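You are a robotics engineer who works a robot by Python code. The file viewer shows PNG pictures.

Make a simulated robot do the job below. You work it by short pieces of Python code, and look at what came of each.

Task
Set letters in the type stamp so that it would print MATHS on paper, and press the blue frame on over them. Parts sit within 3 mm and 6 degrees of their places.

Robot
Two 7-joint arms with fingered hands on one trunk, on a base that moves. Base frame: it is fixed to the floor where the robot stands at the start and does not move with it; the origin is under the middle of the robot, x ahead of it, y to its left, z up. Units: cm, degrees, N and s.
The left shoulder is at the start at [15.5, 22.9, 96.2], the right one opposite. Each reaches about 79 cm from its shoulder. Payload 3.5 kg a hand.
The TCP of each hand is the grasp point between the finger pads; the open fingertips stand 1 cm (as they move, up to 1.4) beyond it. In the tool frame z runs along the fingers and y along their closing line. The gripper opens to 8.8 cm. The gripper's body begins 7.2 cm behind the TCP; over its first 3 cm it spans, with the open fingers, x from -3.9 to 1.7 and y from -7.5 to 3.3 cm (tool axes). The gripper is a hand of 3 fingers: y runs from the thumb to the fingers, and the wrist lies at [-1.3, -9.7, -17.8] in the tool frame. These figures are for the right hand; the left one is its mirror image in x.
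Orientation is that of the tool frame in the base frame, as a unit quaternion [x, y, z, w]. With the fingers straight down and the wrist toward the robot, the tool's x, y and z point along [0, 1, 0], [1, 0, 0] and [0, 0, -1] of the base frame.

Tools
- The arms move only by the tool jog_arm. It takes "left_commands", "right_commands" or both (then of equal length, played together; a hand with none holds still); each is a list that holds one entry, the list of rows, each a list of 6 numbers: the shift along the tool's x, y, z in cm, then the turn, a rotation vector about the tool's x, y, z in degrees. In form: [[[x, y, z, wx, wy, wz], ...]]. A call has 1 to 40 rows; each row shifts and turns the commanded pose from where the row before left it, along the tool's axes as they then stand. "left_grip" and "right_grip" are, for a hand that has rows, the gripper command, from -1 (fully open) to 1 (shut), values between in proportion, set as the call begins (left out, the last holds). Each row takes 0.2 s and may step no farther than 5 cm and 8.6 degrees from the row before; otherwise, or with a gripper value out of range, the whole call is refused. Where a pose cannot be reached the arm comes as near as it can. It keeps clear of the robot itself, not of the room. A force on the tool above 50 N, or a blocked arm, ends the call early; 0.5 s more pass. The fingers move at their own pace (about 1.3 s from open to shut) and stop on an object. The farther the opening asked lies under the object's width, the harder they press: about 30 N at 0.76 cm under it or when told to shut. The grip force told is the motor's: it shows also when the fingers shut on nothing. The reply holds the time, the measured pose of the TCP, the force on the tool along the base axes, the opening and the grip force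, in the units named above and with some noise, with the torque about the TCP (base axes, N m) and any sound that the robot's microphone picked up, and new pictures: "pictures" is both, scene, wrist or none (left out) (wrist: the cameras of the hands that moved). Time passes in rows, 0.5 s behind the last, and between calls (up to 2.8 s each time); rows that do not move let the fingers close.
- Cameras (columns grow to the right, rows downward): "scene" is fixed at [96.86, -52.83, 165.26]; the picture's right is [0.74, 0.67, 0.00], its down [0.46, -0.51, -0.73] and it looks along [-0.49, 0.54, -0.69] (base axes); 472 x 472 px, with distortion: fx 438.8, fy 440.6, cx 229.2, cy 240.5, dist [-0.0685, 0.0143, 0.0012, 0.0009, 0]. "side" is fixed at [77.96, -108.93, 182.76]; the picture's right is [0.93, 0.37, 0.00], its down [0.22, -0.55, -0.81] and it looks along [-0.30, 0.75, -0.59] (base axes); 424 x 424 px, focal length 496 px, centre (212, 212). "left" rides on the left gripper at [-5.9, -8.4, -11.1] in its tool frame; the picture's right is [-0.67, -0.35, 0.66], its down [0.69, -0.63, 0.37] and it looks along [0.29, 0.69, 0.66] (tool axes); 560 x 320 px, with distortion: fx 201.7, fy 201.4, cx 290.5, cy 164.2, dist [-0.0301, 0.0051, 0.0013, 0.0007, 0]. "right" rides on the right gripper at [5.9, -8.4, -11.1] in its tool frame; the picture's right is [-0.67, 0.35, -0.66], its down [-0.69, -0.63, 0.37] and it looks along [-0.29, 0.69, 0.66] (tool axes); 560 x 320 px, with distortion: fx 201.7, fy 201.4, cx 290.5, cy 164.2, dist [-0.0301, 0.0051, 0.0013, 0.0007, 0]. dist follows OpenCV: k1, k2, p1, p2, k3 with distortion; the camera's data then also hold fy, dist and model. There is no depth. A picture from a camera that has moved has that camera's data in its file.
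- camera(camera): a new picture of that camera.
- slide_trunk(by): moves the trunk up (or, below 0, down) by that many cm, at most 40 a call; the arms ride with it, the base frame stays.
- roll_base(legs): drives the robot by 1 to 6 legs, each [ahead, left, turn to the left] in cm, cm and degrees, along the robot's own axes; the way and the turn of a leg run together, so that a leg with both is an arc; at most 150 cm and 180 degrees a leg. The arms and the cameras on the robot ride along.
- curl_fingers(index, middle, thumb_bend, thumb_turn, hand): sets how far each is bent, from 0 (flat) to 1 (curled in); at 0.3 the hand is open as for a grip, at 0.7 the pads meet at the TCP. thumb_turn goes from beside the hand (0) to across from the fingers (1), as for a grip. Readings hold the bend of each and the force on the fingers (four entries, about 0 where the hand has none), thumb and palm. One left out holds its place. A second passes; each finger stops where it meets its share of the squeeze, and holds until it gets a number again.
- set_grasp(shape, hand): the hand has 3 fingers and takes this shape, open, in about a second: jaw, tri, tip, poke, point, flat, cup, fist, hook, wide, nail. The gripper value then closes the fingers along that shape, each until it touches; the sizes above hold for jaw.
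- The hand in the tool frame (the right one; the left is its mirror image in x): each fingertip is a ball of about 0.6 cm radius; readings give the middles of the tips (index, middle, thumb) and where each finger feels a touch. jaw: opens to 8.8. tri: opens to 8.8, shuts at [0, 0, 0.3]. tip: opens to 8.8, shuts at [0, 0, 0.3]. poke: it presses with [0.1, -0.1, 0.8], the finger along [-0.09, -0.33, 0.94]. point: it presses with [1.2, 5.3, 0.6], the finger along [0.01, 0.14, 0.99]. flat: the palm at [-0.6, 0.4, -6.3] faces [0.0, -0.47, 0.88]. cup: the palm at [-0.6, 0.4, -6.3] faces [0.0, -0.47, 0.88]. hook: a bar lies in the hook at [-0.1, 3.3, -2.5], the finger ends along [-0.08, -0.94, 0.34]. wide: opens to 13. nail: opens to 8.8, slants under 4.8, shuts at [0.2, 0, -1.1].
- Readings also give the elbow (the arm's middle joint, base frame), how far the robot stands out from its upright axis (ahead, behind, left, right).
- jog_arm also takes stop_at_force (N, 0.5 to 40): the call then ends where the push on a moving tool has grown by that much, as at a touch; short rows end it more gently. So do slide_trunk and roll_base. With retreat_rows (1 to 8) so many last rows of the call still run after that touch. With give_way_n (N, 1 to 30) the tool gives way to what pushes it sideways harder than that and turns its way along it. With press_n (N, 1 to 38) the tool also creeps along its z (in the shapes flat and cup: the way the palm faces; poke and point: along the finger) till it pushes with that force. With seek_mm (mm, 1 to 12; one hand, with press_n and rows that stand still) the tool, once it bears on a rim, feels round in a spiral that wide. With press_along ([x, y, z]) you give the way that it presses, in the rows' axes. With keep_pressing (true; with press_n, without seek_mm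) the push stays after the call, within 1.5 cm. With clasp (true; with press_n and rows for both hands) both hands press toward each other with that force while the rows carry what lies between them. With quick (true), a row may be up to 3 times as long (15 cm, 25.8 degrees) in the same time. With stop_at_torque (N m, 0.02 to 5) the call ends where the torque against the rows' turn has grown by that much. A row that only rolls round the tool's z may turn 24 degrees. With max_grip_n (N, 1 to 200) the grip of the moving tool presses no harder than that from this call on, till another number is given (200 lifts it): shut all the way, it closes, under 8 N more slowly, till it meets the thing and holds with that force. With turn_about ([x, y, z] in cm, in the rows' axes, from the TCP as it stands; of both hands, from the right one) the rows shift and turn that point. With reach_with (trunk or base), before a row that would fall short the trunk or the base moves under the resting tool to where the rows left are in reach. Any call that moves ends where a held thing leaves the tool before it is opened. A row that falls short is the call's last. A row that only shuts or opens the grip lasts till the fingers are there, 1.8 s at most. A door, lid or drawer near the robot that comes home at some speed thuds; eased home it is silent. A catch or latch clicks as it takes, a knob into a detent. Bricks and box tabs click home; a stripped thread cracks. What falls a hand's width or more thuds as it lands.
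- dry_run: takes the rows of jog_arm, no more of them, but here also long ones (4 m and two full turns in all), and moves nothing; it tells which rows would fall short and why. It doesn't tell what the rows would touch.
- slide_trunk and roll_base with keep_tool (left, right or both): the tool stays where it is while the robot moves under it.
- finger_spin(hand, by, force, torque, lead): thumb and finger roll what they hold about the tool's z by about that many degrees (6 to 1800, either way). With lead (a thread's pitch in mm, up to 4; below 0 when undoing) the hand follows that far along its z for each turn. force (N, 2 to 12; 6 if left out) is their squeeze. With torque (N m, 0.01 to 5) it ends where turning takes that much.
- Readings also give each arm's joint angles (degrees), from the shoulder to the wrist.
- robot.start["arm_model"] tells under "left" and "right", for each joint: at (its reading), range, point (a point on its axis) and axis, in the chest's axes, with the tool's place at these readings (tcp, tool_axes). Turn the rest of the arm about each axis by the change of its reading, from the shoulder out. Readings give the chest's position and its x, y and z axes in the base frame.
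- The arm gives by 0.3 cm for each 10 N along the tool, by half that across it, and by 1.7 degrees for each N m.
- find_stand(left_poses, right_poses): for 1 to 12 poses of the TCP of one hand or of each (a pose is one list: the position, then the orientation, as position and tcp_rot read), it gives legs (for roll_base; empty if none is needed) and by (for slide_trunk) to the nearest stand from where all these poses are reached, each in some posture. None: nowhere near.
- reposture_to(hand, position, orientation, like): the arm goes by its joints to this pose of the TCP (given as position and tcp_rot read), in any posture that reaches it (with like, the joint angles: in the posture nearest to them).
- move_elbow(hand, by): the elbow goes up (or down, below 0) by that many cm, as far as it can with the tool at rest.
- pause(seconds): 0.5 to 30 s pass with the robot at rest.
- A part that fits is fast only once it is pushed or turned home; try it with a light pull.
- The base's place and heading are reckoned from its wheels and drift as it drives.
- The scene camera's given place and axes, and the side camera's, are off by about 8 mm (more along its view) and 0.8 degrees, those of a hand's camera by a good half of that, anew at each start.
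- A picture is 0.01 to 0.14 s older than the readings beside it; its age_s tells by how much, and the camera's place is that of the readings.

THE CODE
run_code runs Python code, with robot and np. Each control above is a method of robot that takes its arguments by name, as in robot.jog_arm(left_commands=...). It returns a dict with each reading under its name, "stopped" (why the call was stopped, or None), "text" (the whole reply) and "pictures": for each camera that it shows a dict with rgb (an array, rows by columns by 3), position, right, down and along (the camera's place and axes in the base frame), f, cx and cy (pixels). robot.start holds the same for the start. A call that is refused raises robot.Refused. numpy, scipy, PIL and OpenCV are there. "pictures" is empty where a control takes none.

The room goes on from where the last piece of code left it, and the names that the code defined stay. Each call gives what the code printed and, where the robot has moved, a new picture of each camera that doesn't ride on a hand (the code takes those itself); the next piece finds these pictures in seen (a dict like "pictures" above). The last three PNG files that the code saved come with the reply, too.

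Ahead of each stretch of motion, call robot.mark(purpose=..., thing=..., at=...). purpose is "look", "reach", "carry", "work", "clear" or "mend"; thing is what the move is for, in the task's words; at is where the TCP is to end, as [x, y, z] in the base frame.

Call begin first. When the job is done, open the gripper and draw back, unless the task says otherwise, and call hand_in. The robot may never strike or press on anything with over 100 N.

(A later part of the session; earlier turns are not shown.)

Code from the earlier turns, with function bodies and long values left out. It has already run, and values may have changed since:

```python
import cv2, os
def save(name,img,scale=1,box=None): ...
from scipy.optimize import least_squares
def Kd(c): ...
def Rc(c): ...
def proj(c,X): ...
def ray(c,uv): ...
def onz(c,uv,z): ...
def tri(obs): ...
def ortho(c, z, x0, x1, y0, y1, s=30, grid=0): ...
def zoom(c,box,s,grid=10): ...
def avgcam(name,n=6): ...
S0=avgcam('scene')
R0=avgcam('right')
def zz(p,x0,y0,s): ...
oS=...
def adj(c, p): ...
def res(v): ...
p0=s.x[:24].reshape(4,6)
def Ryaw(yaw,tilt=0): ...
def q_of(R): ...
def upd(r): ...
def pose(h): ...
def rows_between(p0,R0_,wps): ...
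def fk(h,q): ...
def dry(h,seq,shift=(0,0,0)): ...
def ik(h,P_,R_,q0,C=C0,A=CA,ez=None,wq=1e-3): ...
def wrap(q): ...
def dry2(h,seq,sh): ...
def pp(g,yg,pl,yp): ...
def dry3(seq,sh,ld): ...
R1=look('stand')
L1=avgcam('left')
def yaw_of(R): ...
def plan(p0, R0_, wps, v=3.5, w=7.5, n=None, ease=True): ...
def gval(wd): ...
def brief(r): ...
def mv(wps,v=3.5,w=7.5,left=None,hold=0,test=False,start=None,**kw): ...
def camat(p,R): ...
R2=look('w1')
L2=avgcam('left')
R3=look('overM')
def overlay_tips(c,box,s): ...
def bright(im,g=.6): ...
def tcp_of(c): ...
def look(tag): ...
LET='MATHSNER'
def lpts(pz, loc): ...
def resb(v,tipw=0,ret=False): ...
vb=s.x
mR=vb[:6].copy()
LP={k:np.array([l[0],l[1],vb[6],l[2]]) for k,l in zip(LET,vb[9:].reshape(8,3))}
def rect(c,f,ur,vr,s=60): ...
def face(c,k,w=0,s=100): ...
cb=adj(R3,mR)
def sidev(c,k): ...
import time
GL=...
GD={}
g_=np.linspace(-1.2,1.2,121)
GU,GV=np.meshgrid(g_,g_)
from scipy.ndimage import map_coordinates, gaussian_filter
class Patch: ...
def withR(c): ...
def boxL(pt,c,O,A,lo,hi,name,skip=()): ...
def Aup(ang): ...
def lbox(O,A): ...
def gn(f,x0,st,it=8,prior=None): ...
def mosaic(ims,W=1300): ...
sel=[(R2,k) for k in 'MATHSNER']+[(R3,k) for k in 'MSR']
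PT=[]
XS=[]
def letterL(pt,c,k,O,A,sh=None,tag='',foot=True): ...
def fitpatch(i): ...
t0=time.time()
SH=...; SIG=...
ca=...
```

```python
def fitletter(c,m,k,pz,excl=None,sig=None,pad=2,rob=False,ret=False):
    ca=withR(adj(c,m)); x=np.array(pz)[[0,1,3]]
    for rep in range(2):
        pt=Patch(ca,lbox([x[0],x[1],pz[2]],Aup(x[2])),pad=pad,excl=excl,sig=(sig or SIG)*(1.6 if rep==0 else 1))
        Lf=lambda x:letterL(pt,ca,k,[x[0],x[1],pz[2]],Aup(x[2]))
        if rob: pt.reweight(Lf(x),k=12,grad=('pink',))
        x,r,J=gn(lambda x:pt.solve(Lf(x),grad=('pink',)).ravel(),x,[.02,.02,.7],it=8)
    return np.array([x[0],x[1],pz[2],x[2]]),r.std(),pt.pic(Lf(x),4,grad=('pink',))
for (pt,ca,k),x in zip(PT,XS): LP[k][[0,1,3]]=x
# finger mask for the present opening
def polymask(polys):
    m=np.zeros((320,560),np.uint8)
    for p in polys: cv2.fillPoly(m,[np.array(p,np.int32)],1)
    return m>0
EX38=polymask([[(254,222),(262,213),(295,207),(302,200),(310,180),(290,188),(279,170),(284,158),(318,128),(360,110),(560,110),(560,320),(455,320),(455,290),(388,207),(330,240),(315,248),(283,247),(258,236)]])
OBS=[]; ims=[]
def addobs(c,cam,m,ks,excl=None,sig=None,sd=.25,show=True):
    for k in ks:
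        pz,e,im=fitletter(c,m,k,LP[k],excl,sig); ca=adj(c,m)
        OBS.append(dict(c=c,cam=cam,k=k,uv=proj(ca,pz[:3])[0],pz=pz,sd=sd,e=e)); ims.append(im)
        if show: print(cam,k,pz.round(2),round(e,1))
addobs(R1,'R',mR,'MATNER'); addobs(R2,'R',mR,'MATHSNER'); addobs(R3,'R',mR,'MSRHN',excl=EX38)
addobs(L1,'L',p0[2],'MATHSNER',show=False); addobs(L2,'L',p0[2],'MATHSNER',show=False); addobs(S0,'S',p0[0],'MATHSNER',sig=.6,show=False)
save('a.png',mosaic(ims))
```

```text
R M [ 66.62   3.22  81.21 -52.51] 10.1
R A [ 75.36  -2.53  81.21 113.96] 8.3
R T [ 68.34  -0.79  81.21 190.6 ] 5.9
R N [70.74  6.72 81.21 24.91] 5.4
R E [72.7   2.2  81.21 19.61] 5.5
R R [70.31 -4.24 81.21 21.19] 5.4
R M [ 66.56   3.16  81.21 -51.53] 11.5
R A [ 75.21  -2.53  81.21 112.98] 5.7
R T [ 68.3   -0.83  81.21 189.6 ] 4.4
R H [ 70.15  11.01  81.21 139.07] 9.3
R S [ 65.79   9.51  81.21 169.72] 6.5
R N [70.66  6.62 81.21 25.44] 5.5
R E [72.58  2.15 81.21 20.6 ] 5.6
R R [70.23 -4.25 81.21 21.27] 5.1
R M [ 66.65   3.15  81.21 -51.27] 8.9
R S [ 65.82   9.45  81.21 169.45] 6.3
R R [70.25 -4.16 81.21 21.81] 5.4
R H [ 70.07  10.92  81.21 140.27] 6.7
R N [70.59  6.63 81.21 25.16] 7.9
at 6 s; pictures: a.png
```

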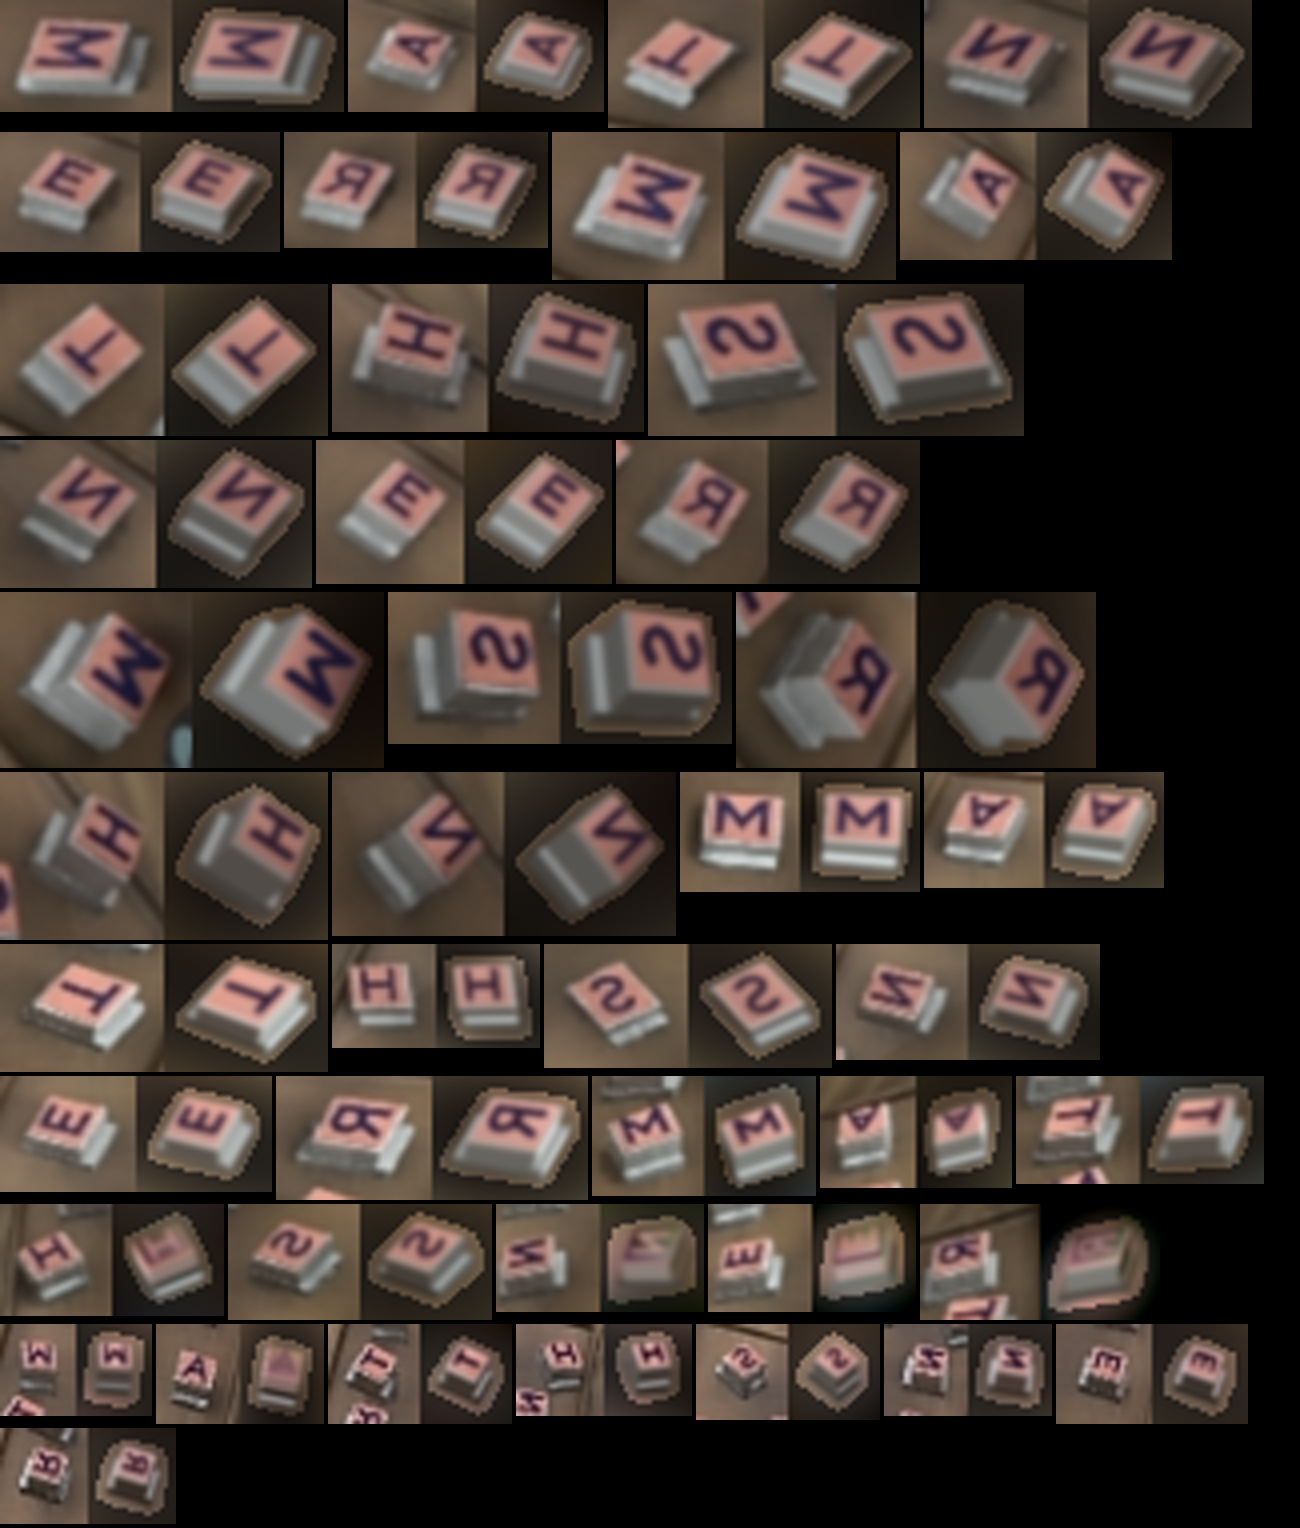

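```python
MM=dict(R=mR.copy(),L=p0[2].copy(),S=p0[0].copy())
R0['tcp']=tcp_of(R0); R0['tips']=np.array(robot.start['right_fingertips'])
TIPO=[(R3,0,zz((390,272),245,140,9),.7),(R3,1,zz((497,370),245,140,9),.7)]
def bundle(tipw=1,verbose=True):
    def res(v):
        ms=dict(R=v[:6],L=v[6:12],S=v[12:18]); z=v[18]; L=v[19:].reshape(8,2)
        r=[v[:12]/.4,v[12:18]/.8]; cc={}
        for o in OBS:
            key=id(o['c'])
            if key not in cc: cc[key]=adj(o['c'],ms[o['cam']])
            l=L[LET.index(o['k'])]; r.append((proj(cc[key],[l[0],l[1],z])[0]-o['uv'])/o['sd'])
        for c,i,uv,sd in TIPO:
            p,R=c['tcp']; r.append((proj(adj(c,v[:6]),p+R@c['tips'][i])[0]-uv)/sd*tipw)
        return np.concatenate(r)
    v0=np.r_[MM['R'],MM['L'],MM['S'],LP['M'][2],np.array([LP[k][:2] for k in LET]).ravel()]
    s=least_squares(res,v0,loss='soft_l1',f_scale=1.5); sd=np.sqrt(np.diag(np.linalg.inv(s.jac.T@s.jac)))
    if verbose:
        print('cost',round(s.cost,1),len(s.fun),'mR',s.x[:6].round(2),'sd',sd[:6].round(2),'z',s.x[18].round(2),sd[18].round(2),'M',s.x[19:21].round(2),sd[19:21].round(2))
        p,R=R3['tcp']; print(' tips',(proj(adj(R3,s.x[:6]),p+R3['tips']@R.T)[:2]-[t[2] for t in TIPO[:2]]).round(1).tolist())
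    return s
def take(s):
    MM['R'],MM['L'],MM['S']=s.x[:6].copy(),s.x[6:12].copy(),s.x[12:18].copy()
    for k,l in zip(LET,s.x[19:].reshape(8,2)): LP[k][:3]=[l[0],l[1],s.x[18]]
take(bundle())
OBS=[]; ims=[]
addobs(R1,'R',MM['R'],'MATNER',show=False); addobs(R2,'R',MM['R'],'MATHSNER',show=False); addobs(R3,'R',MM['R'],'MSRHN',excl=EX38,show=False,sd=.35)
addobs(L1,'L',MM['L'],'MATHSNER',show=False); addobs(L2,'L',MM['L'],'MATHSNER',show=False); addobs(S0,'S',MM['S'],'MATHSNER',sig=.6,show=False)
bundle(0); s=bundle(1); take(s)
print((s.fun[18:18+2*len(OBS)].reshape(-1,2)*np.array([[o['sd']] for o in OBS])).round(2).tolist())
for k in LET:
    LP[k][3]=np.median([o['pz'][3] for o in OBS if o['k']==k and o['c'] is not S0]); print(k,LP[k].round(2),[round(o['pz'][3],1) for o in OBS if o['k']==k])
print(MM)
```

```text
cost 137.8 108 mR [ 0.26  0.29  0.09 -0.74 -0.23 -0.1 ] sd [0.05 0.09 0.14 0.21 0.09 0.09] z 80.95 0.14 M [66.76  3.19] [0.12 0.05]
 tips [[0.0, 0.1], [0.6, 1.3]]
cost 18.3 108 mR [ 0.06  0.    0.44 -0.9  -0.38 -0.09] sd [0.23 0.21 0.25 0.24 0.1  0.08] z 80.43 0.35 M [66.99  3.55] [0.09 0.1 ]
 tips [[2.9, 3.3], [3.8, 4.6]]
cost 25.2 108 mR [ 0.26  0.39  0.4  -0.45 -0.23  0.01] sd [0.05 0.09 0.13 0.2  0.09 0.07] z 80.57 0.1 M [67.05  3.23] [0.09 0.05]
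 tips [[-0.1, 0.1], [0.8, 1.5]]
[[-0.03, 0.16], [-0.09, 0.1], [-0.07, 0.04], [-0.09, 0.17], [-0.13, 0.14], [-0.17, 0.13], [0.38, -0.15], [0.3, -0.26], [0.08, -0.25], [0.21, -0.03], [0.15, -0.08], [0.11, -0.22], [0.23, -0.26], [0.16, -0.24], [-1.05, 0.39], [-0.99, 0.04], [-0.27, 0.78], [-0.28, -0.12], [-0.14, 0.16], [-0.1, 0.09], [0.04, 0.05], [0.02, -0.04], [0.16, 0.13], [0.03, 0.06], [0.01, -0.01], [0.02, 0.01], [-0.11, -0.03], [-0.11, 0.08], [0.16, -0.1], [0.09, -0.1], [-0.04, -0.08], [-0.11, -0.08], [-0.01, -0.09], [0.11, -0.0], [-0.14, 0.09], [-0.07, -0.11], [0.08, -0.09], [-0.1, -0.0], [0.1, -0.07], [-0.02, 0.12], [0.15, 0.01], [-0.01, 0.08], [-0.11, 0.07]]
M [ 67.05   3.23  80.57 -51.14] [np.float64(-52.2), np.float64(-51.1), np.float64(-51.2), np.float64(-50.1), np.float64(-50.4), np.float64(-53.2)]
A [ 75.91  -2.48  80.57 113.19] [np.float64(114.3), np.float64(113.2), np.float64(113.2), np.float64(112.8), np.float64(111.8)]
T [ 68.82  -0.78  80.57 189.99] [np.float64(190.8), np.float64(189.8), np.float64(190.2), np.float64(189.7), np.float64(191.0)]
H [ 70.65  11.25  80.57 140.14] [np.float64(139.2), np.float64(140.4), np.float64(141.0), np.float64(139.8), np.float64(138.7)]
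S [ 66.21   9.69  80.57 170.12] [np.float64(169.9), np.float64(169.8), np.float64(171.1), np.float64(170.3), np.float64(172.8)]
N [71.19  6.81 80.57 25.69] [np.float64(25.2), np.float64(25.8), np.float64(25.2), np.float64(25.7), np.float64(25.7), np.float64(28.6)]
E [73.18  2.27 80.57 20.49] [np.float64(20.1), np.float64(20.9), np.float64(20.9), np.float64(18.6), np.float64(17.6)]
R [70.8  -4.25 80.57 21.36] [np.float64(21.4), np.float64(21.5), np.float64(21.9), np.float64(21.2), np.float64(21.0), np.float64(21.5)]
{'R': array([ 0.26288102,  0.39129372,  0.40359282, -0.45354851, -0.23010427,  0.01141336]), 'L': array([-0.30487461,  0.35005188,  0.16817846,  0.2033581 , -0.41437184, -0.29208757]), 'S': array([-0.38585177,  0.30361751, -0.82605491, -1.19098135,  0.20955325,  0.51147305])}
at 6 s; pictures: none, as the robot has not moved
```

```python
def cR(c): 
    d=withR(adj(c,MM['R'])); return d
save('a.png',bright(overlay_tips(cR(R3),(245,140,335,250),9)))
save('b.png',bright(np.vstack([np.hstack([overlay_tips(cR(c),(280,125,340,180),9),overlay_tips(cR(c),(225,230,285,285),9)]) for c in (R0,R1)])))
```

```text
at 6 s; pictures: a.png, b.png
```

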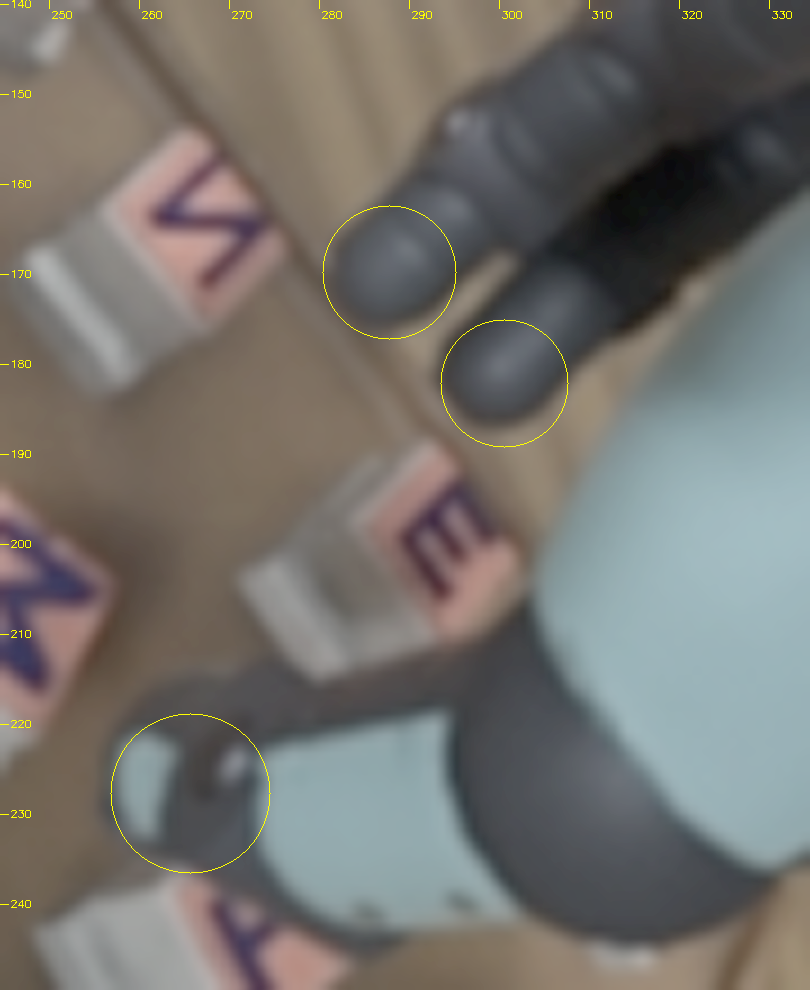

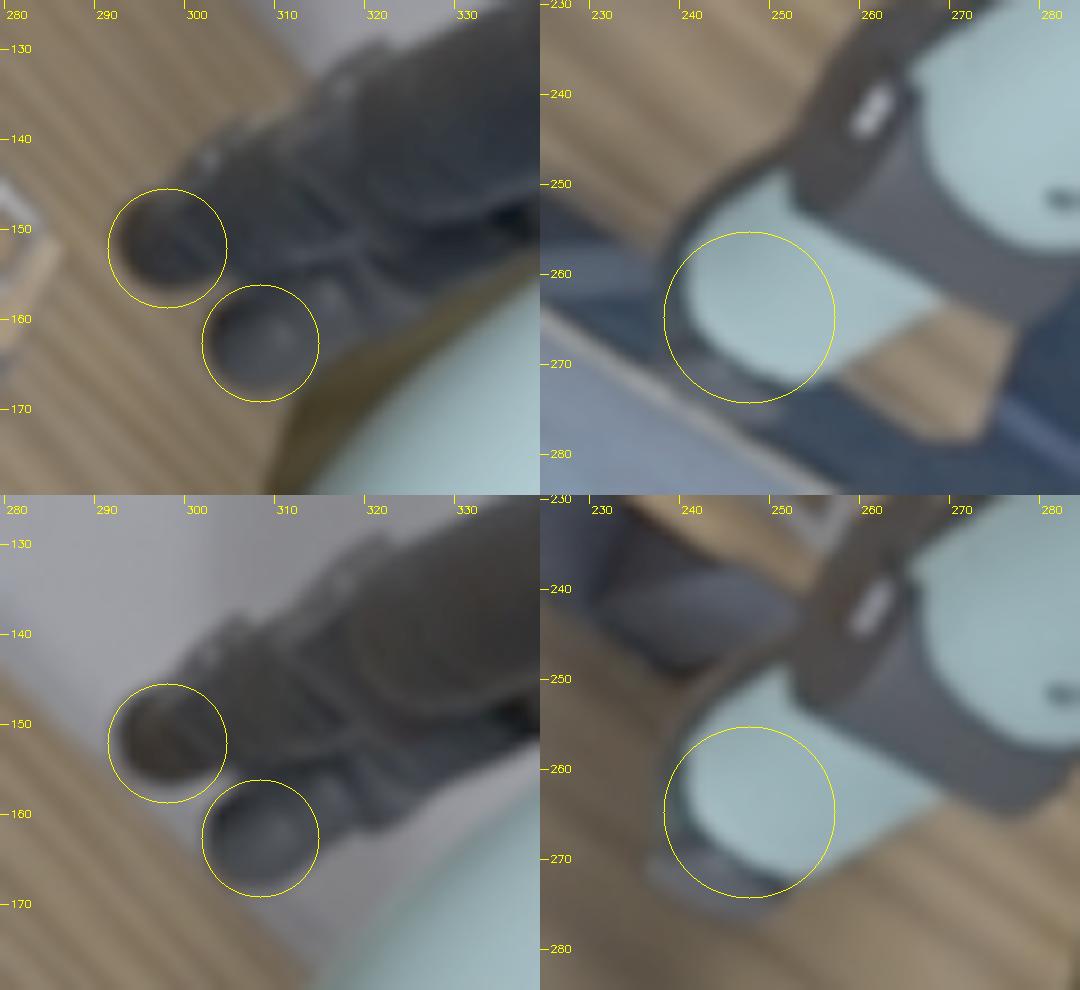

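```python
def ringL(pt,c,O,A,li,wi,lo,wo,h,tag='r',floor='bg',dz=0):
    # O: centre of the ring's top, A[:,0] along its length
    O=np.array(O,float)
    out=boxL(pt,c,O,A,(-lo,-wo,-h),(lo,wo,0),lambda ax,sd:tag+'o%d%d'%(ax,sd))
    op=pt.poly(c,O+np.array([[-li,-wi,0],[li,-wi,0],[li,wi,0],[-li,wi,0]])@A.T)
    out=[(k,np.clip(cv-op,0,1) if k.endswith('o21') else cv) for k,cv in out]
    cl=A.T@(c['position']-O); tot=0; hh=h+dz
    for ax,hv in((0,li),(1,wi)):
        for sg in(-1,1):
            if (hv*sg-cl[ax])*sg<=0: continue
            o=wi if ax==0 else li; Pq=np.zeros((4,3)); Pq[:,ax]=hv*sg; Pq[:,1-ax]=[-o,o,o,-o]; Pq[:,2]=[0,0,-hh,-hh]
            cv=np.minimum(pt.poly(c,O+Pq@A.T),op); out.append((tag+'i%d%d'%(ax,sg),cv)); tot=tot+cv
    if floor!='bg': out.append((floor,np.clip(op-tot,0,1)))
    return out
def rpts(O,A,l,w,zs): return np.array(O)+np.array([[i*l,j*w,z] for i in(-1,1) for j in(-1,1) for z in zs])@A.T
def cam(c,n): return withR(adj(c,MM[n]))
Sc=cam(S0,'S')
for k in('p1','p2','p3','p4','w1','w2','w3','w4'):
    o1=dict(p1=(432,408),p2=(448,380),p3=(530,442),p4=(512,470))
    if k in o1: print(k,tri([(Sc,oS[k]),(cR(R1),zz(o1[k],0,0,2))]))
save('a.png',bright(np.hstack([zoom(R1,(195,175,275,250),8),zoom(R2,(305,235,385,310),8)]),.8))
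```

```text
p1 (array([ 79.42386112, -18.51555329,  87.07538863]), [array([-0.,  0.]), array([-0., -0.])])
p2 (array([ 82.57698828, -18.19458633,  86.89727088]), [array([ 0.7, -0.2]), array([0.1, 0.7])])
p3 (array([ 83.06178356, -28.76513521,  87.33643136]), [array([-0.2,  0. ]), array([-0. , -0.2])])
p4 (array([ 79.79325671, -28.75784436,  86.66820803]), [array([-0.2,  0. ]), array([-0. , -0.2])])
at 6 s; pictures: a.png
```

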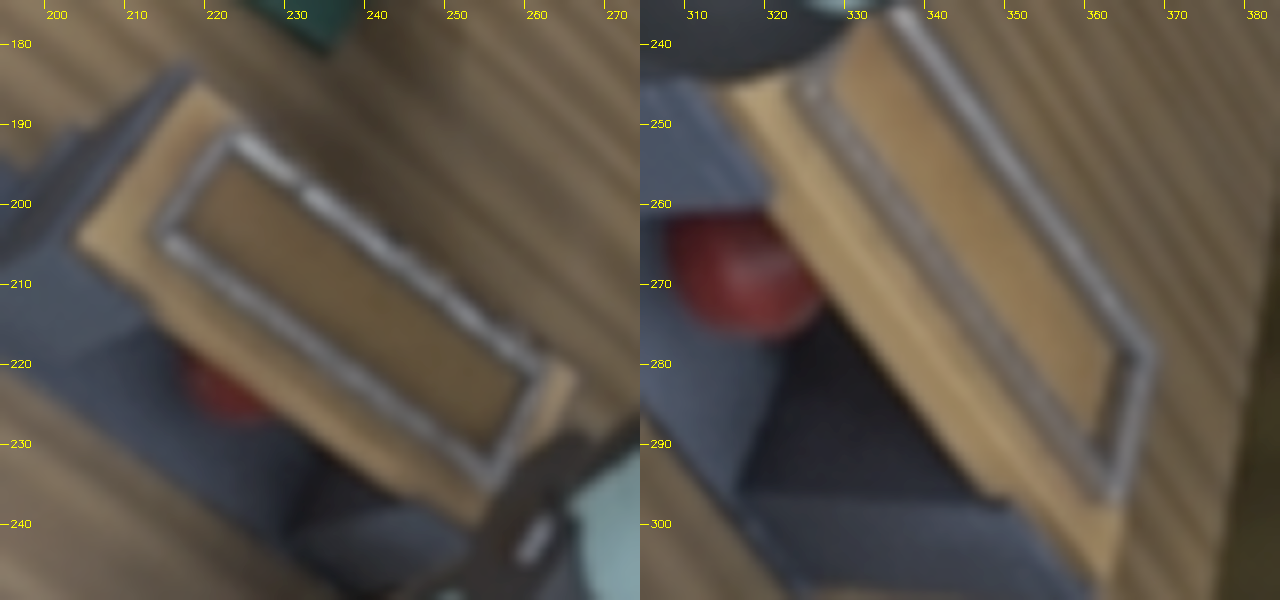

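```python
EX88=polymask([[(232,270),(240,250),(252,243),(258,232),(290,210),(302,200),(310,180),(290,165),(290,145),(318,128),(360,110),(560,110),(560,320),(455,320),(455,290),(388,207),(330,242),(285,265),(250,280)]])
def Alen(ang):  # first axis along the length; ang is the direction of the short axis
    return Aup(ang)
def stampL(pt,c,v):
    x,y,z,ang,li,wi,t,h,lw,ww=v[:10]; A=Alen(ang); O=np.array([x,y,z])
    plate=boxL(pt,c,O,A,(-lw,-ww,-h-1.5),(lw,ww,-h),lambda ax,sd:'w%d%d'%(ax,sd))
    return [plate,ringL(pt,c,O,A,li,wi,li+t,wi+t,h,floor='fl')]
SV=np.array([81.2,-23.55,86.9,2.7,5.0,1.4,.35,.6,6.5,2.45])
GR=('w21','fl','ro21')
def fitstamp(views,SV,free,shift=True,it=10,pad=3):
    pts=[Patch(c,rpts(SV[:3],Alen(SV[3]),SV[4]+.45,SV[5]+.45,(0,-SV[7])),pad=pad,excl=ex,sig=sg) for c,ex,sg in views]
    st=np.array([.02,.02,.02,.2,.02,.02,.02,.03,.03,.03]); free=list(free); n=len(free); nv=len(views)
    def full(x):
        v=SV.copy(); v[free]=x[:n]; out=[]
        for i in range(nv):
            w=v.copy()
            if shift: w[:2]+=x[n+2*i:n+2*i+2]
            out.append(w)
        return out
    def f(x): return np.concatenate([pt.solve(stampL(pt,pt.c,w),grad=GR).ravel() for pt,w in zip(pts,full(x))]+([x[n:]*30] if shift else []))
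    x0=np.r_[SV[free],np.zeros(2*nv if shift else 0)]; s_=np.r_[st[free],np.full(2*nv if shift else 0,.02)]
    x,r,J=gn(f,x0,s_,it=it)
    for pt,w in zip(pts,full(x)): pt.reweight(stampL(pt,pt.c,w),k=10,grad=GR)
    x,r,J=gn(f,x,s_,it=it)
    return full(x),r.std(),[pt.pic(stampL(pt,pt.c,w),5,grad=GR) for pt,w in zip(pts,full(x))]
vs=[(cR(R1),EX88,SIG),(cR(R2),EX38,SIG),(Sc,None,.55)]
for rep in range(2):
    ws,e,ims=fitstamp(vs,SV,[3,4,5,6,7,9]); print(np.array(ws).round(2),e)
    SV=np.mean(ws,0)
    X,err=tri([(v[0],proj(v[0],w[:3])[0]) for v,w in zip(vs,ws)]); print(X,err); SV[:3]=X
save('a.png',mosaic(ims))
```

```text
[[ 81.02 -23.5   86.9    2.49   5.08   1.42   0.31   0.6    6.5    2.39]
 [ 81.34 -23.07  86.9    2.49   5.08   1.42   0.31   0.6    6.5    2.39]
 [ 81.23 -23.54  86.9    2.49   5.08   1.42   0.31   0.6    6.5    2.39]] 5.464269820749525
[ 81.26461081 -23.41747912  86.72538596] [array([-0.1, -1.1]), array([0.1, 2.2]), array([0.5, 0. ])]
[[ 81.11 -23.54  86.73   2.52   5.1    1.43   0.3    0.75   6.5    2.44]
 [ 81.05 -23.44  86.73   2.52   5.1    1.43   0.3    0.75   6.5    2.44]
 [ 81.19 -23.47  86.73   2.52   5.1    1.43   0.3    0.75   6.5    2.44]] 5.1890123707385385
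[ 81.14462388 -23.50642319  86.67807325] [array([-0.2, -0.2]), array([ 0.1, -0.1]), array([-0.3,  0.1])]
at 6 s; pictures: a.png
```

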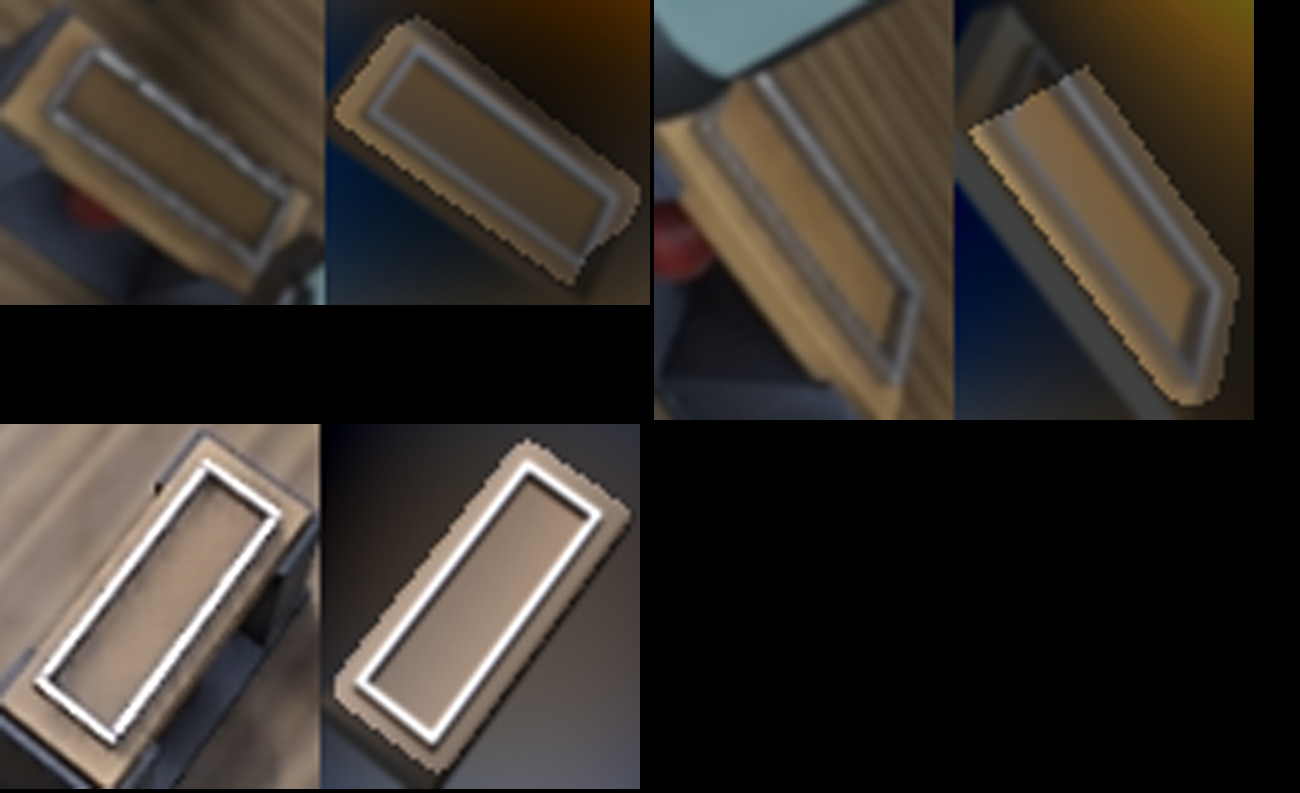

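```python
print(R3['position'])
def now():
    return tcp_of(robot.camera(camera='right')['pictures']['right'])
def show(pR,tag=''):
    p,R=pR; print(tag,p.round(2),'yaw %.2f'%yaw_of(R),'tilt',np.degrees(R[:2,2]).round(2))
show(now())
def grasp_pose(k,yaw,dz=-.2,off=(-.22,-.06)):
    R=Ryaw(yaw); return LP[k][:3]-R@np.array([off[0],off[1],0])+[0,0,dz],R
gp,gR=grasp_pose('M',LP['M'][3]+90); show((gp,gR),'grasp')
robot.mark(purpose='reach',thing='letter M',at=gp.round(1).tolist())
r=mv([(gp+[0,0,1.7],gR)],v=2,start=now(),hold=1)
R4=look('nearM'); show(R4['tcp'],'got')
save('a.png',bright(overlay_tips(cR(R4),(215,140,335,260),8),.8))
```

```text
[56.69  3.01 97.33]
 [66.95  2.91 86.2 ] yaw 34.92 tilt [-0.29 -0.35]
grasp [66.96  3.44 80.37] yaw 38.86 tilt [0. 0.]
t 7.6 stopped None p [66.96  3.45 81.92] yaw 39.07 tilt [0.05 0.1 ] F [0.2, -0.5, -0.7] T [0.01, 0.03, -0.01] w 3.86 gf 0.1
  q [121.7, 59.9, -78.4, 134.9, -134.4, 79.2, -131.0] elbow [62.15, -31.82, 103.18] chest [30.53, 4.71, 94.76] tips [[0.55, 2.47, 0.28], [-1.0, 2.52, 0.29], [-0.01, -2.64, 0.18]] ff [0.0, 0.0, 0.1, 0.0, 0.0, 0.0]
  > right joints allow a turn about the tool's z of: [340.0, -30.0]
got [66.91  3.53 82.  ] yaw 38.98 tilt [0.16 0.1 ]
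at 8 s; pictures: scene, side, a.png
```

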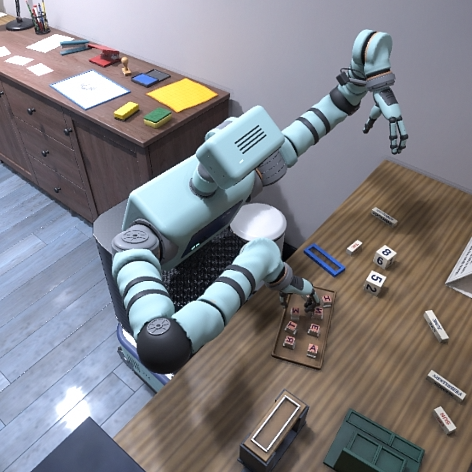

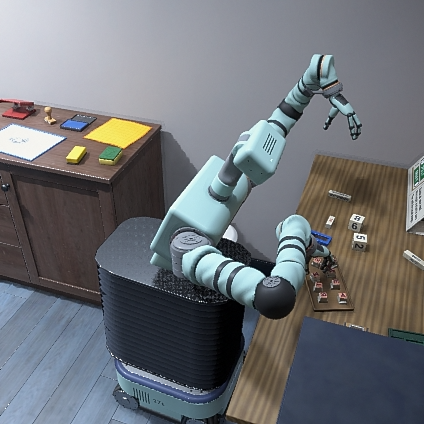

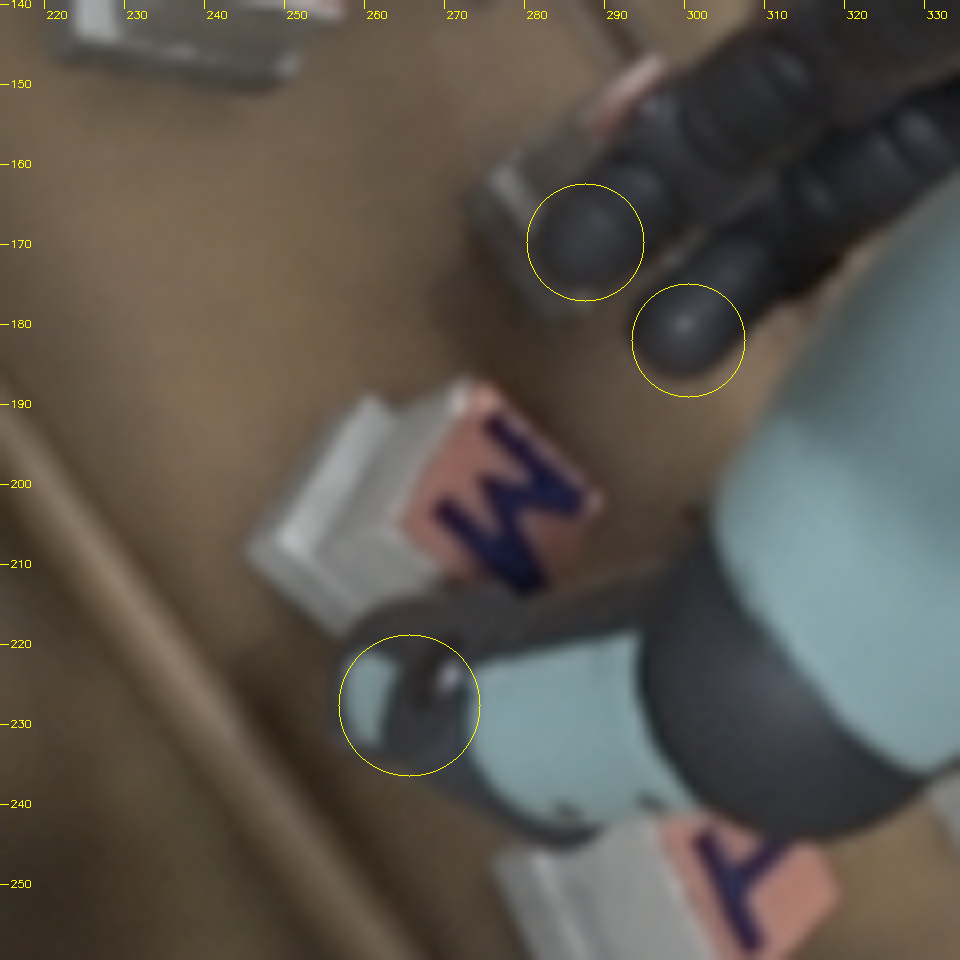

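```python
ims=[]
addobs(R4,'R',MM['R'],'MSR',excl=EX38,sd=.4)
TIPO+= [(R1,0,zz((167,742-495),280,125,9),.7),(R1,1,zz((258,838-495),280,125,9),.7),(R3,2,zz((185,780),245,140,9),1.5)]
s=bundle(0); s=bundle(1); take(s)
print((s.fun[18:18+2*len(OBS)].reshape(-1,2)*np.array([[o['sd']] for o in OBS])).round(2)[[14,15,16,-3,-2,-1]].tolist(), s.fun[-10:].round(1))
for k in 'MATHS': print(k,LP[k].round(2))
for c in (R2,R3,R4): print(fitletter(c,MM['R'],'M',LP['M'],EX38)[:2])
save('a.png',mosaic(ims)); save('r.png',R4['rgb'],2)
```

```text
R M [ 67.29   3.24  80.57 -51.35] 7.2
R S [ 66.44   9.67  80.57 170.78] 7.7
R R [71.05 -4.23 80.57 22.07] 8.2
cost 34.9 120 mR [ 0.1  -0.04  0.43 -0.83 -0.42 -0.05] sd [0.24 0.2  0.25 0.24 0.11 0.08] z 80.52 0.35 M [67.03  3.6 ] [0.09 0.1 ]
 tips [[2.6, 4.1], [3.4, 5.3]]
cost 44.0 120 mR [ 0.26  0.42  0.4  -0.36 -0.18  0.06] sd [0.04 0.07 0.11 0.19 0.09 0.07] z 80.61 0.09 M [67.1   3.23] [0.08 0.04]
 tips [[-0.2, -0.0], [0.7, 1.4]]
[[-0.48, 0.19], [-0.5, 0.05], [0.14, 0.38], [-1.59, 0.32], [-1.83, -0.35], [-1.0, 0.98]] [-0.3 -0.   1.   2.  -0.   0.1  0.1  0.   0.4  0.9]
M [ 67.1    3.23  80.61 -51.14]
A [ 75.94  -2.47  80.61 113.19]
T [ 68.85  -0.77  80.61 189.99]
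H [ 70.67  11.24  80.61 140.14]
S [ 66.25   9.67  80.61 170.12]
(array([ 67.02675247,   3.24079153,  80.60825867, -51.02440513]), np.float64(11.75873214001199))
(array([ 67.15267838,   3.23692194,  80.60825867, -51.13383031]), np.float64(9.06867052692427))
(array([ 67.26396298,   3.22324816,  80.60825867, -51.40867627]), np.float64(7.110246399893642))
at 8 s; pictures: a.png, r.png
```

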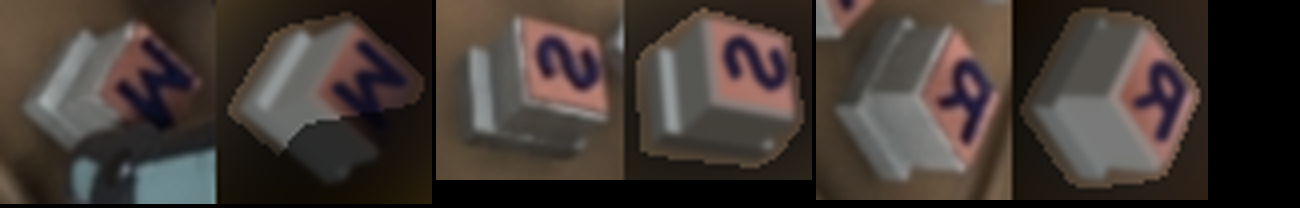

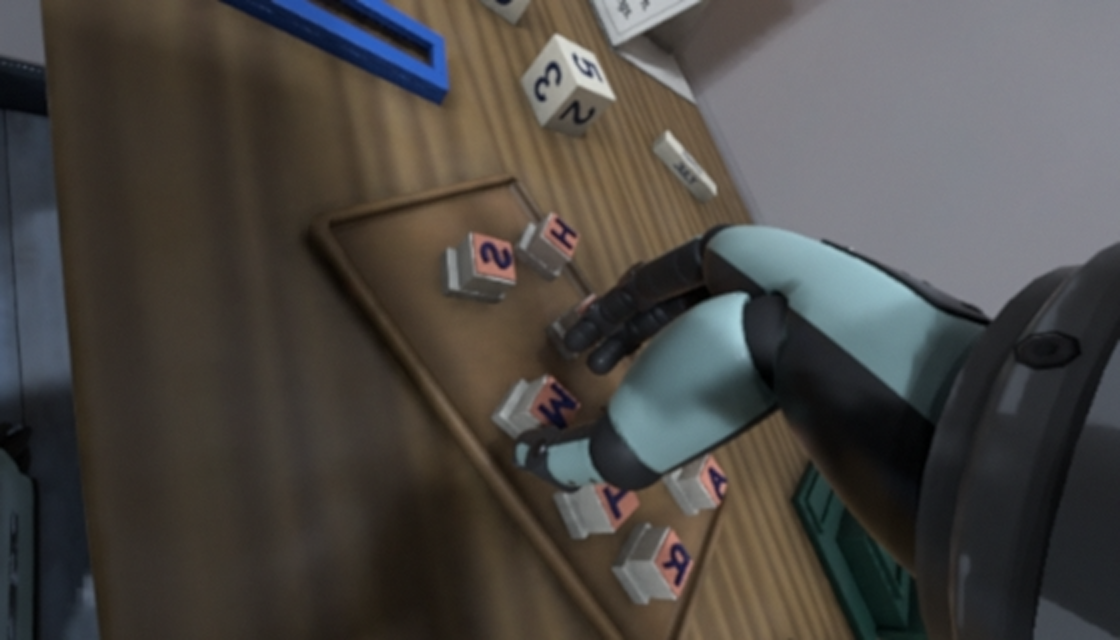

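```python
RV=[R1,R2,R3,R4]
for k in 'MSR':
    oo=[o for o in OBS if o['k']==k and o['cam']=='R']
    for i in range(len(oo)):
        for j in range(i):
            X,e=tri([(cR(o['c']),o['uv']) for o in (oo[i],oo[j])]); print(k,oo[j]['c']['tag'],oo[i]['c']['tag'],X.round(2),e[0])
print([ (c['tag'],c['age_s']) for c in RV])
def res2(v,sp=.05,sr=.1):
    m=v[:6]; z=v[6]; L=v[7:23].reshape(8,2); dv=v[23:].reshape(-1,6); r=[m/.4,(dv/[sp,sp,sp,sr,sr,sr]).ravel()]
    for c,d in zip(RV,dv):
        ca=adj(c,m+d)
        for o in OBS:
            if o['c'] is c: l=L[LET.index(o['k'])]; r.append((proj(ca,[l[0],l[1],z])[0]-o['uv'])/.15)
    for c,i,uv,sd in TIPO:
        p,R=c['tcp']; r.append((proj(adj(c,m),p+R@c['tips'][i])[0]-uv)/sd)
    return np.concatenate(r)
for sp,sr in((.005,.01),(.05,.1),(.1,.2)):
    s=least_squares(res2,np.r_[MM['R'],80.6,np.array([LP[k][:2] for k in LET]).ravel(),np.zeros(24)],args=(sp,sr)); sd=np.sqrt(np.diag(np.linalg.inv(s.jac.T@s.jac)))
    print(round(s.cost,1),len(s.fun)-len(s.x),s.x[:9].round(2),sd[:9].round(2)); print(s.x[23:].reshape(-1,6).round(2))
```

```text
M stand w1 [67.13  3.33 80.31] [ 0.  -0.3]
M stand overM [67.12  3.23 80.67] [-0.  0.]
M w1 overM [66.97  3.2  80.88] [-0.1  0.3]
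M stand nearM [67.11  3.2  80.78] [-0.   0.2]
M w1 nearM [66.94  3.18 80.98] [-0.   0.3]
M overM nearM [66.88  3.21 81.06] [-0.1 -0.1]
S w1 overM [66.15  9.55 80.88] [-0.  0.]
S w1 nearM [66.12  9.46 80.99] [-0.1 -0.4]
S overM nearM [66.16  9.51 80.91] [-0.4 -0.4]
R stand w1 [70.88 -4.23 80.43] [ 0.1 -0.3]
R stand overM [70.9  -4.22 80.54] [-0.   0.1]
R w1 overM [70.81 -4.22 80.6 ] [-0.1  0.5]
R stand nearM [70.9  -4.21 80.67] [-0.1  0.6]
R w1 nearM [70.76 -4.18 80.77] [-0.1  1. ]
R overM nearM [70.45 -3.97 81.08] [0.  0.2]
[('stand', 0.102), ('w1', 0.101), ('overM', 0.093), ('nearM', 0.089)]
91.2 37 [ 0.18  0.34 -0.04 -0.54 -0.02 -0.18 81.05 66.73  3.16] [0.03 0.06 0.11 0.17 0.05 0.08 0.11 0.1  0.03]
[[-0.01  0.   -0.01 -0.   -0.03 -0.  ]
 [ 0.01 -0.    0.01  0.01  0.04  0.  ]
 [ 0.01  0.    0.   -0.    0.01 -0.  ]
 [-0.02 -0.   -0.01 -0.   -0.02  0.01]]
9.4 37 [ 0.13  0.53  0.15 -0.06  0.27 -0.05 80.72 67.06  3.16] [0.05 0.09 0.18 0.27 0.13 0.18 0.18 0.17 0.06]
[[-0.01  0.01 -0.02 -0.02 -0.09 -0.  ]
 [ 0.03 -0.01  0.05  0.05  0.07 -0.02]
 [ 0.02  0.01  0.   -0.01  0.07 -0.01]
 [-0.03 -0.01 -0.03 -0.01 -0.03  0.04]]
7.2 37 [ 0.13  0.54  0.15 -0.07  0.27 -0.07 80.74 67.06  3.15] [0.07 0.1  0.2  0.3  0.2  0.23 0.22 0.19 0.09]
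[[-0.01  0.   -0.02 -0.   -0.1   0.01]
 [ 0.03 -0.01  0.07  0.08  0.05 -0.02]
 [-0.    0.01 -0.   -0.01  0.16 -0.03]
 [-0.02 -0.01 -0.04 -0.02 -0.02  0.05]]
at 8 s; pictures: none, as the robot has not moved
```

```python
s=least_squares(res2,np.r_[MM['R'],80.6,np.array([LP[k][:2] for k in LET]).ravel(),np.zeros(24)],args=(.04,.06))
MM['R']=s.x[:6].copy()
for k,l in zip(LET,s.x[7:23].reshape(8,2)): LP[k][:3]=[l[0],l[1],s.x[6]]
print(MM['R'].round(2),LP['M'].round(2))
pz,e,im=fitletter(R4,MM['R'],'M',LP['M'],EX38); print(pz.round(2))
LP['M']=pz
gp,gR=grasp_pose('M',LP['M'][3]+90,dz=-.22); show((gp,gR),'grasp')
r=mv([(gp,gR)],v=1,start=now(),stop_at_force=4)
R5=look('atM'); show(R5['tcp'],'got')
pz5,e,im=fitletter(R5,MM['R'],'M',LP['M'],EX38); p,R=R5['tcp']; print(pz5.round(2),'in tool',(R.T@(pz5[:3]-p)).round(2))
save('a.png',bright(overlay_tips(cR(R5),(235,150,335,250),9),.8))
```

```text
[ 0.14  0.54  0.15 -0.05  0.24 -0.05] [ 67.07   3.17  80.7  -51.14]
[ 67.14   3.15  80.7  -51.41]
grasp [67.05  3.36 80.48] yaw 38.59 tilt [0. 0.]
t 8.8 stopped None p [67.06  3.42 80.38] yaw 39.07 tilt [0.05 0.1 ] F [0.4, 0.5, -0.6] T [-0.01, 0.02, 0.02] w 3.86 gf 0.0
  q [119.9, 59.5, -79.7, 135.2, -137.3, 78.5, -129.8] elbow [62.48, -32.41, 102.07] chest [30.53, 4.71, 94.76] tips [[0.55, 2.47, 0.28], [-1.0, 2.52, 0.29], [-0.01, -2.64, 0.18]] ff [0.1, 0.0, 0.1, 0.0, 0.0, 0.0]
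  > right joints allow a turn about the tool's z of: [340.0, -30.0]
got [67.09  3.38 80.51] yaw 39.06 tilt [0.04 0.22]
[ 67.2    3.13  80.7  -51.71] in tool [-0.26 -0.07 -0.19]
at 9 s; pictures: scene, side, a.png
```

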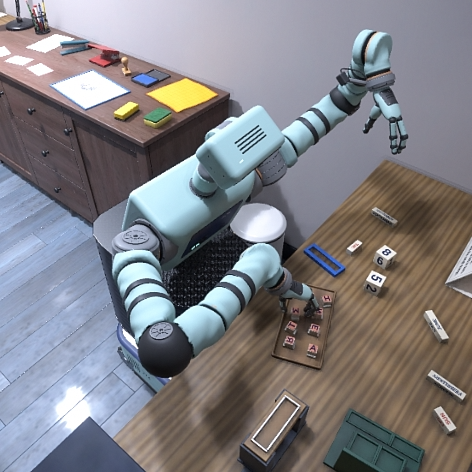

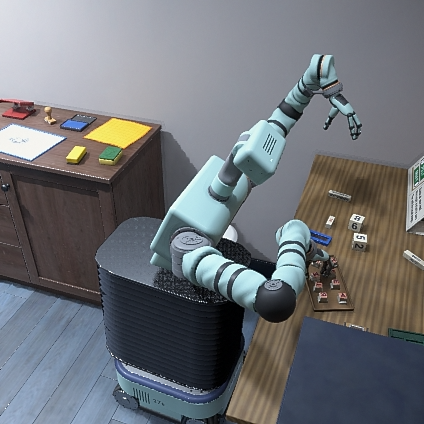

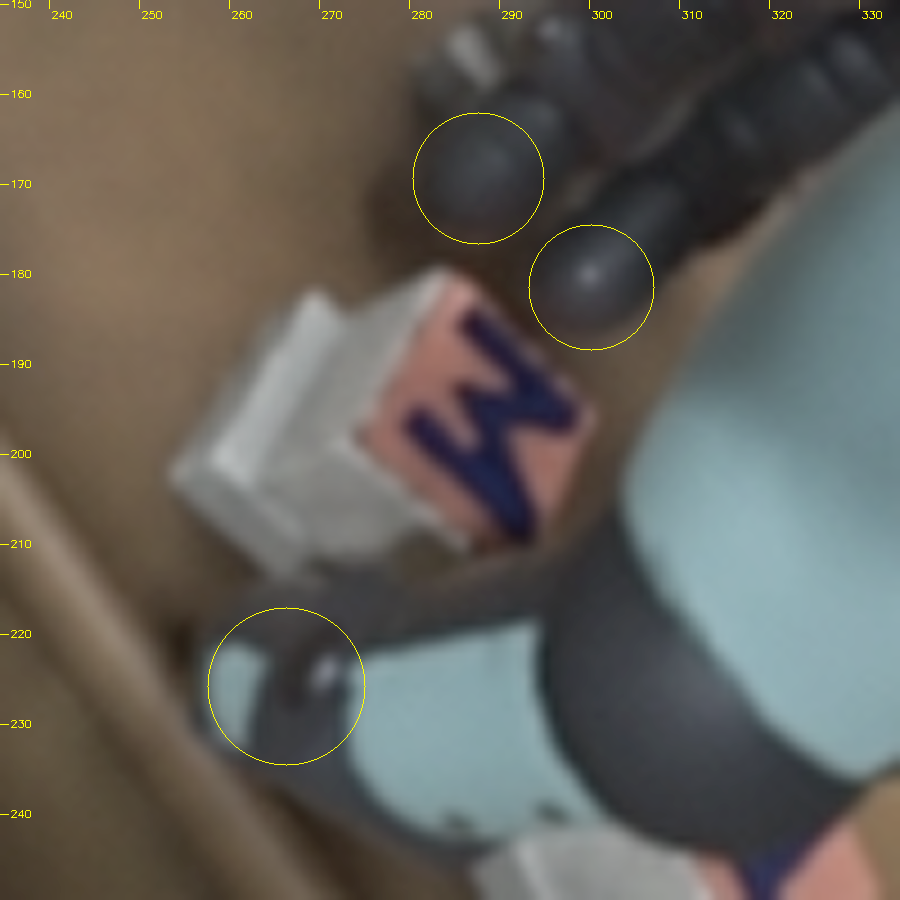

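```python
def grip(g,n=1,**kw):
    r=upd(robot.jog_arm(right_commands=[[[0.]*6]*n],right_grip=g,**kw)); brief(r); return r
r=grip(1,n=3,max_grip_n=10)
R6=look('gripM'); show(R6['tcp'],'got')
save('a.png',bright(overlay_tips(cR(R6),(235,150,335,250),9),.8))
```

```text
t 10.7 stopped None p [67.06  3.43 80.41] yaw 39.07 tilt [0.05 0.1 ] F [-0.7, -0.1, 0.1] T [0.0, -0.02, -0.01] w 1.5 gf 10.2
  q [119.9, 59.5, -79.7, 135.2, -137.3, 78.5, -129.8] elbow [62.48, -32.41, 102.07] chest [30.52, 4.71, 94.76] tips [[0.54, 0.98, 0.41], [-0.87, 1.2, 0.29], [-0.05, -1.64, 0.24]] ff [6.8, 2.5, 0.1, 0.0, 9.4, 0.1]
  > left_mean force: [-0.03, -0.06, -0.02]
  > right_mean force: [0.05, 0.01, 0.15]
  > right_touch: [[0.53, 0.79, 0.44], [-0.98, 0.82, 0.32], [0.1, -1.19, 0.2]]
  > right joints allow a turn about the tool's z of: [340.0, -30.0]
got [67.08  3.39 80.53] yaw 39.07 tilt [0.05 0.22]
at 11 s; pictures: scene, side, a.png
```

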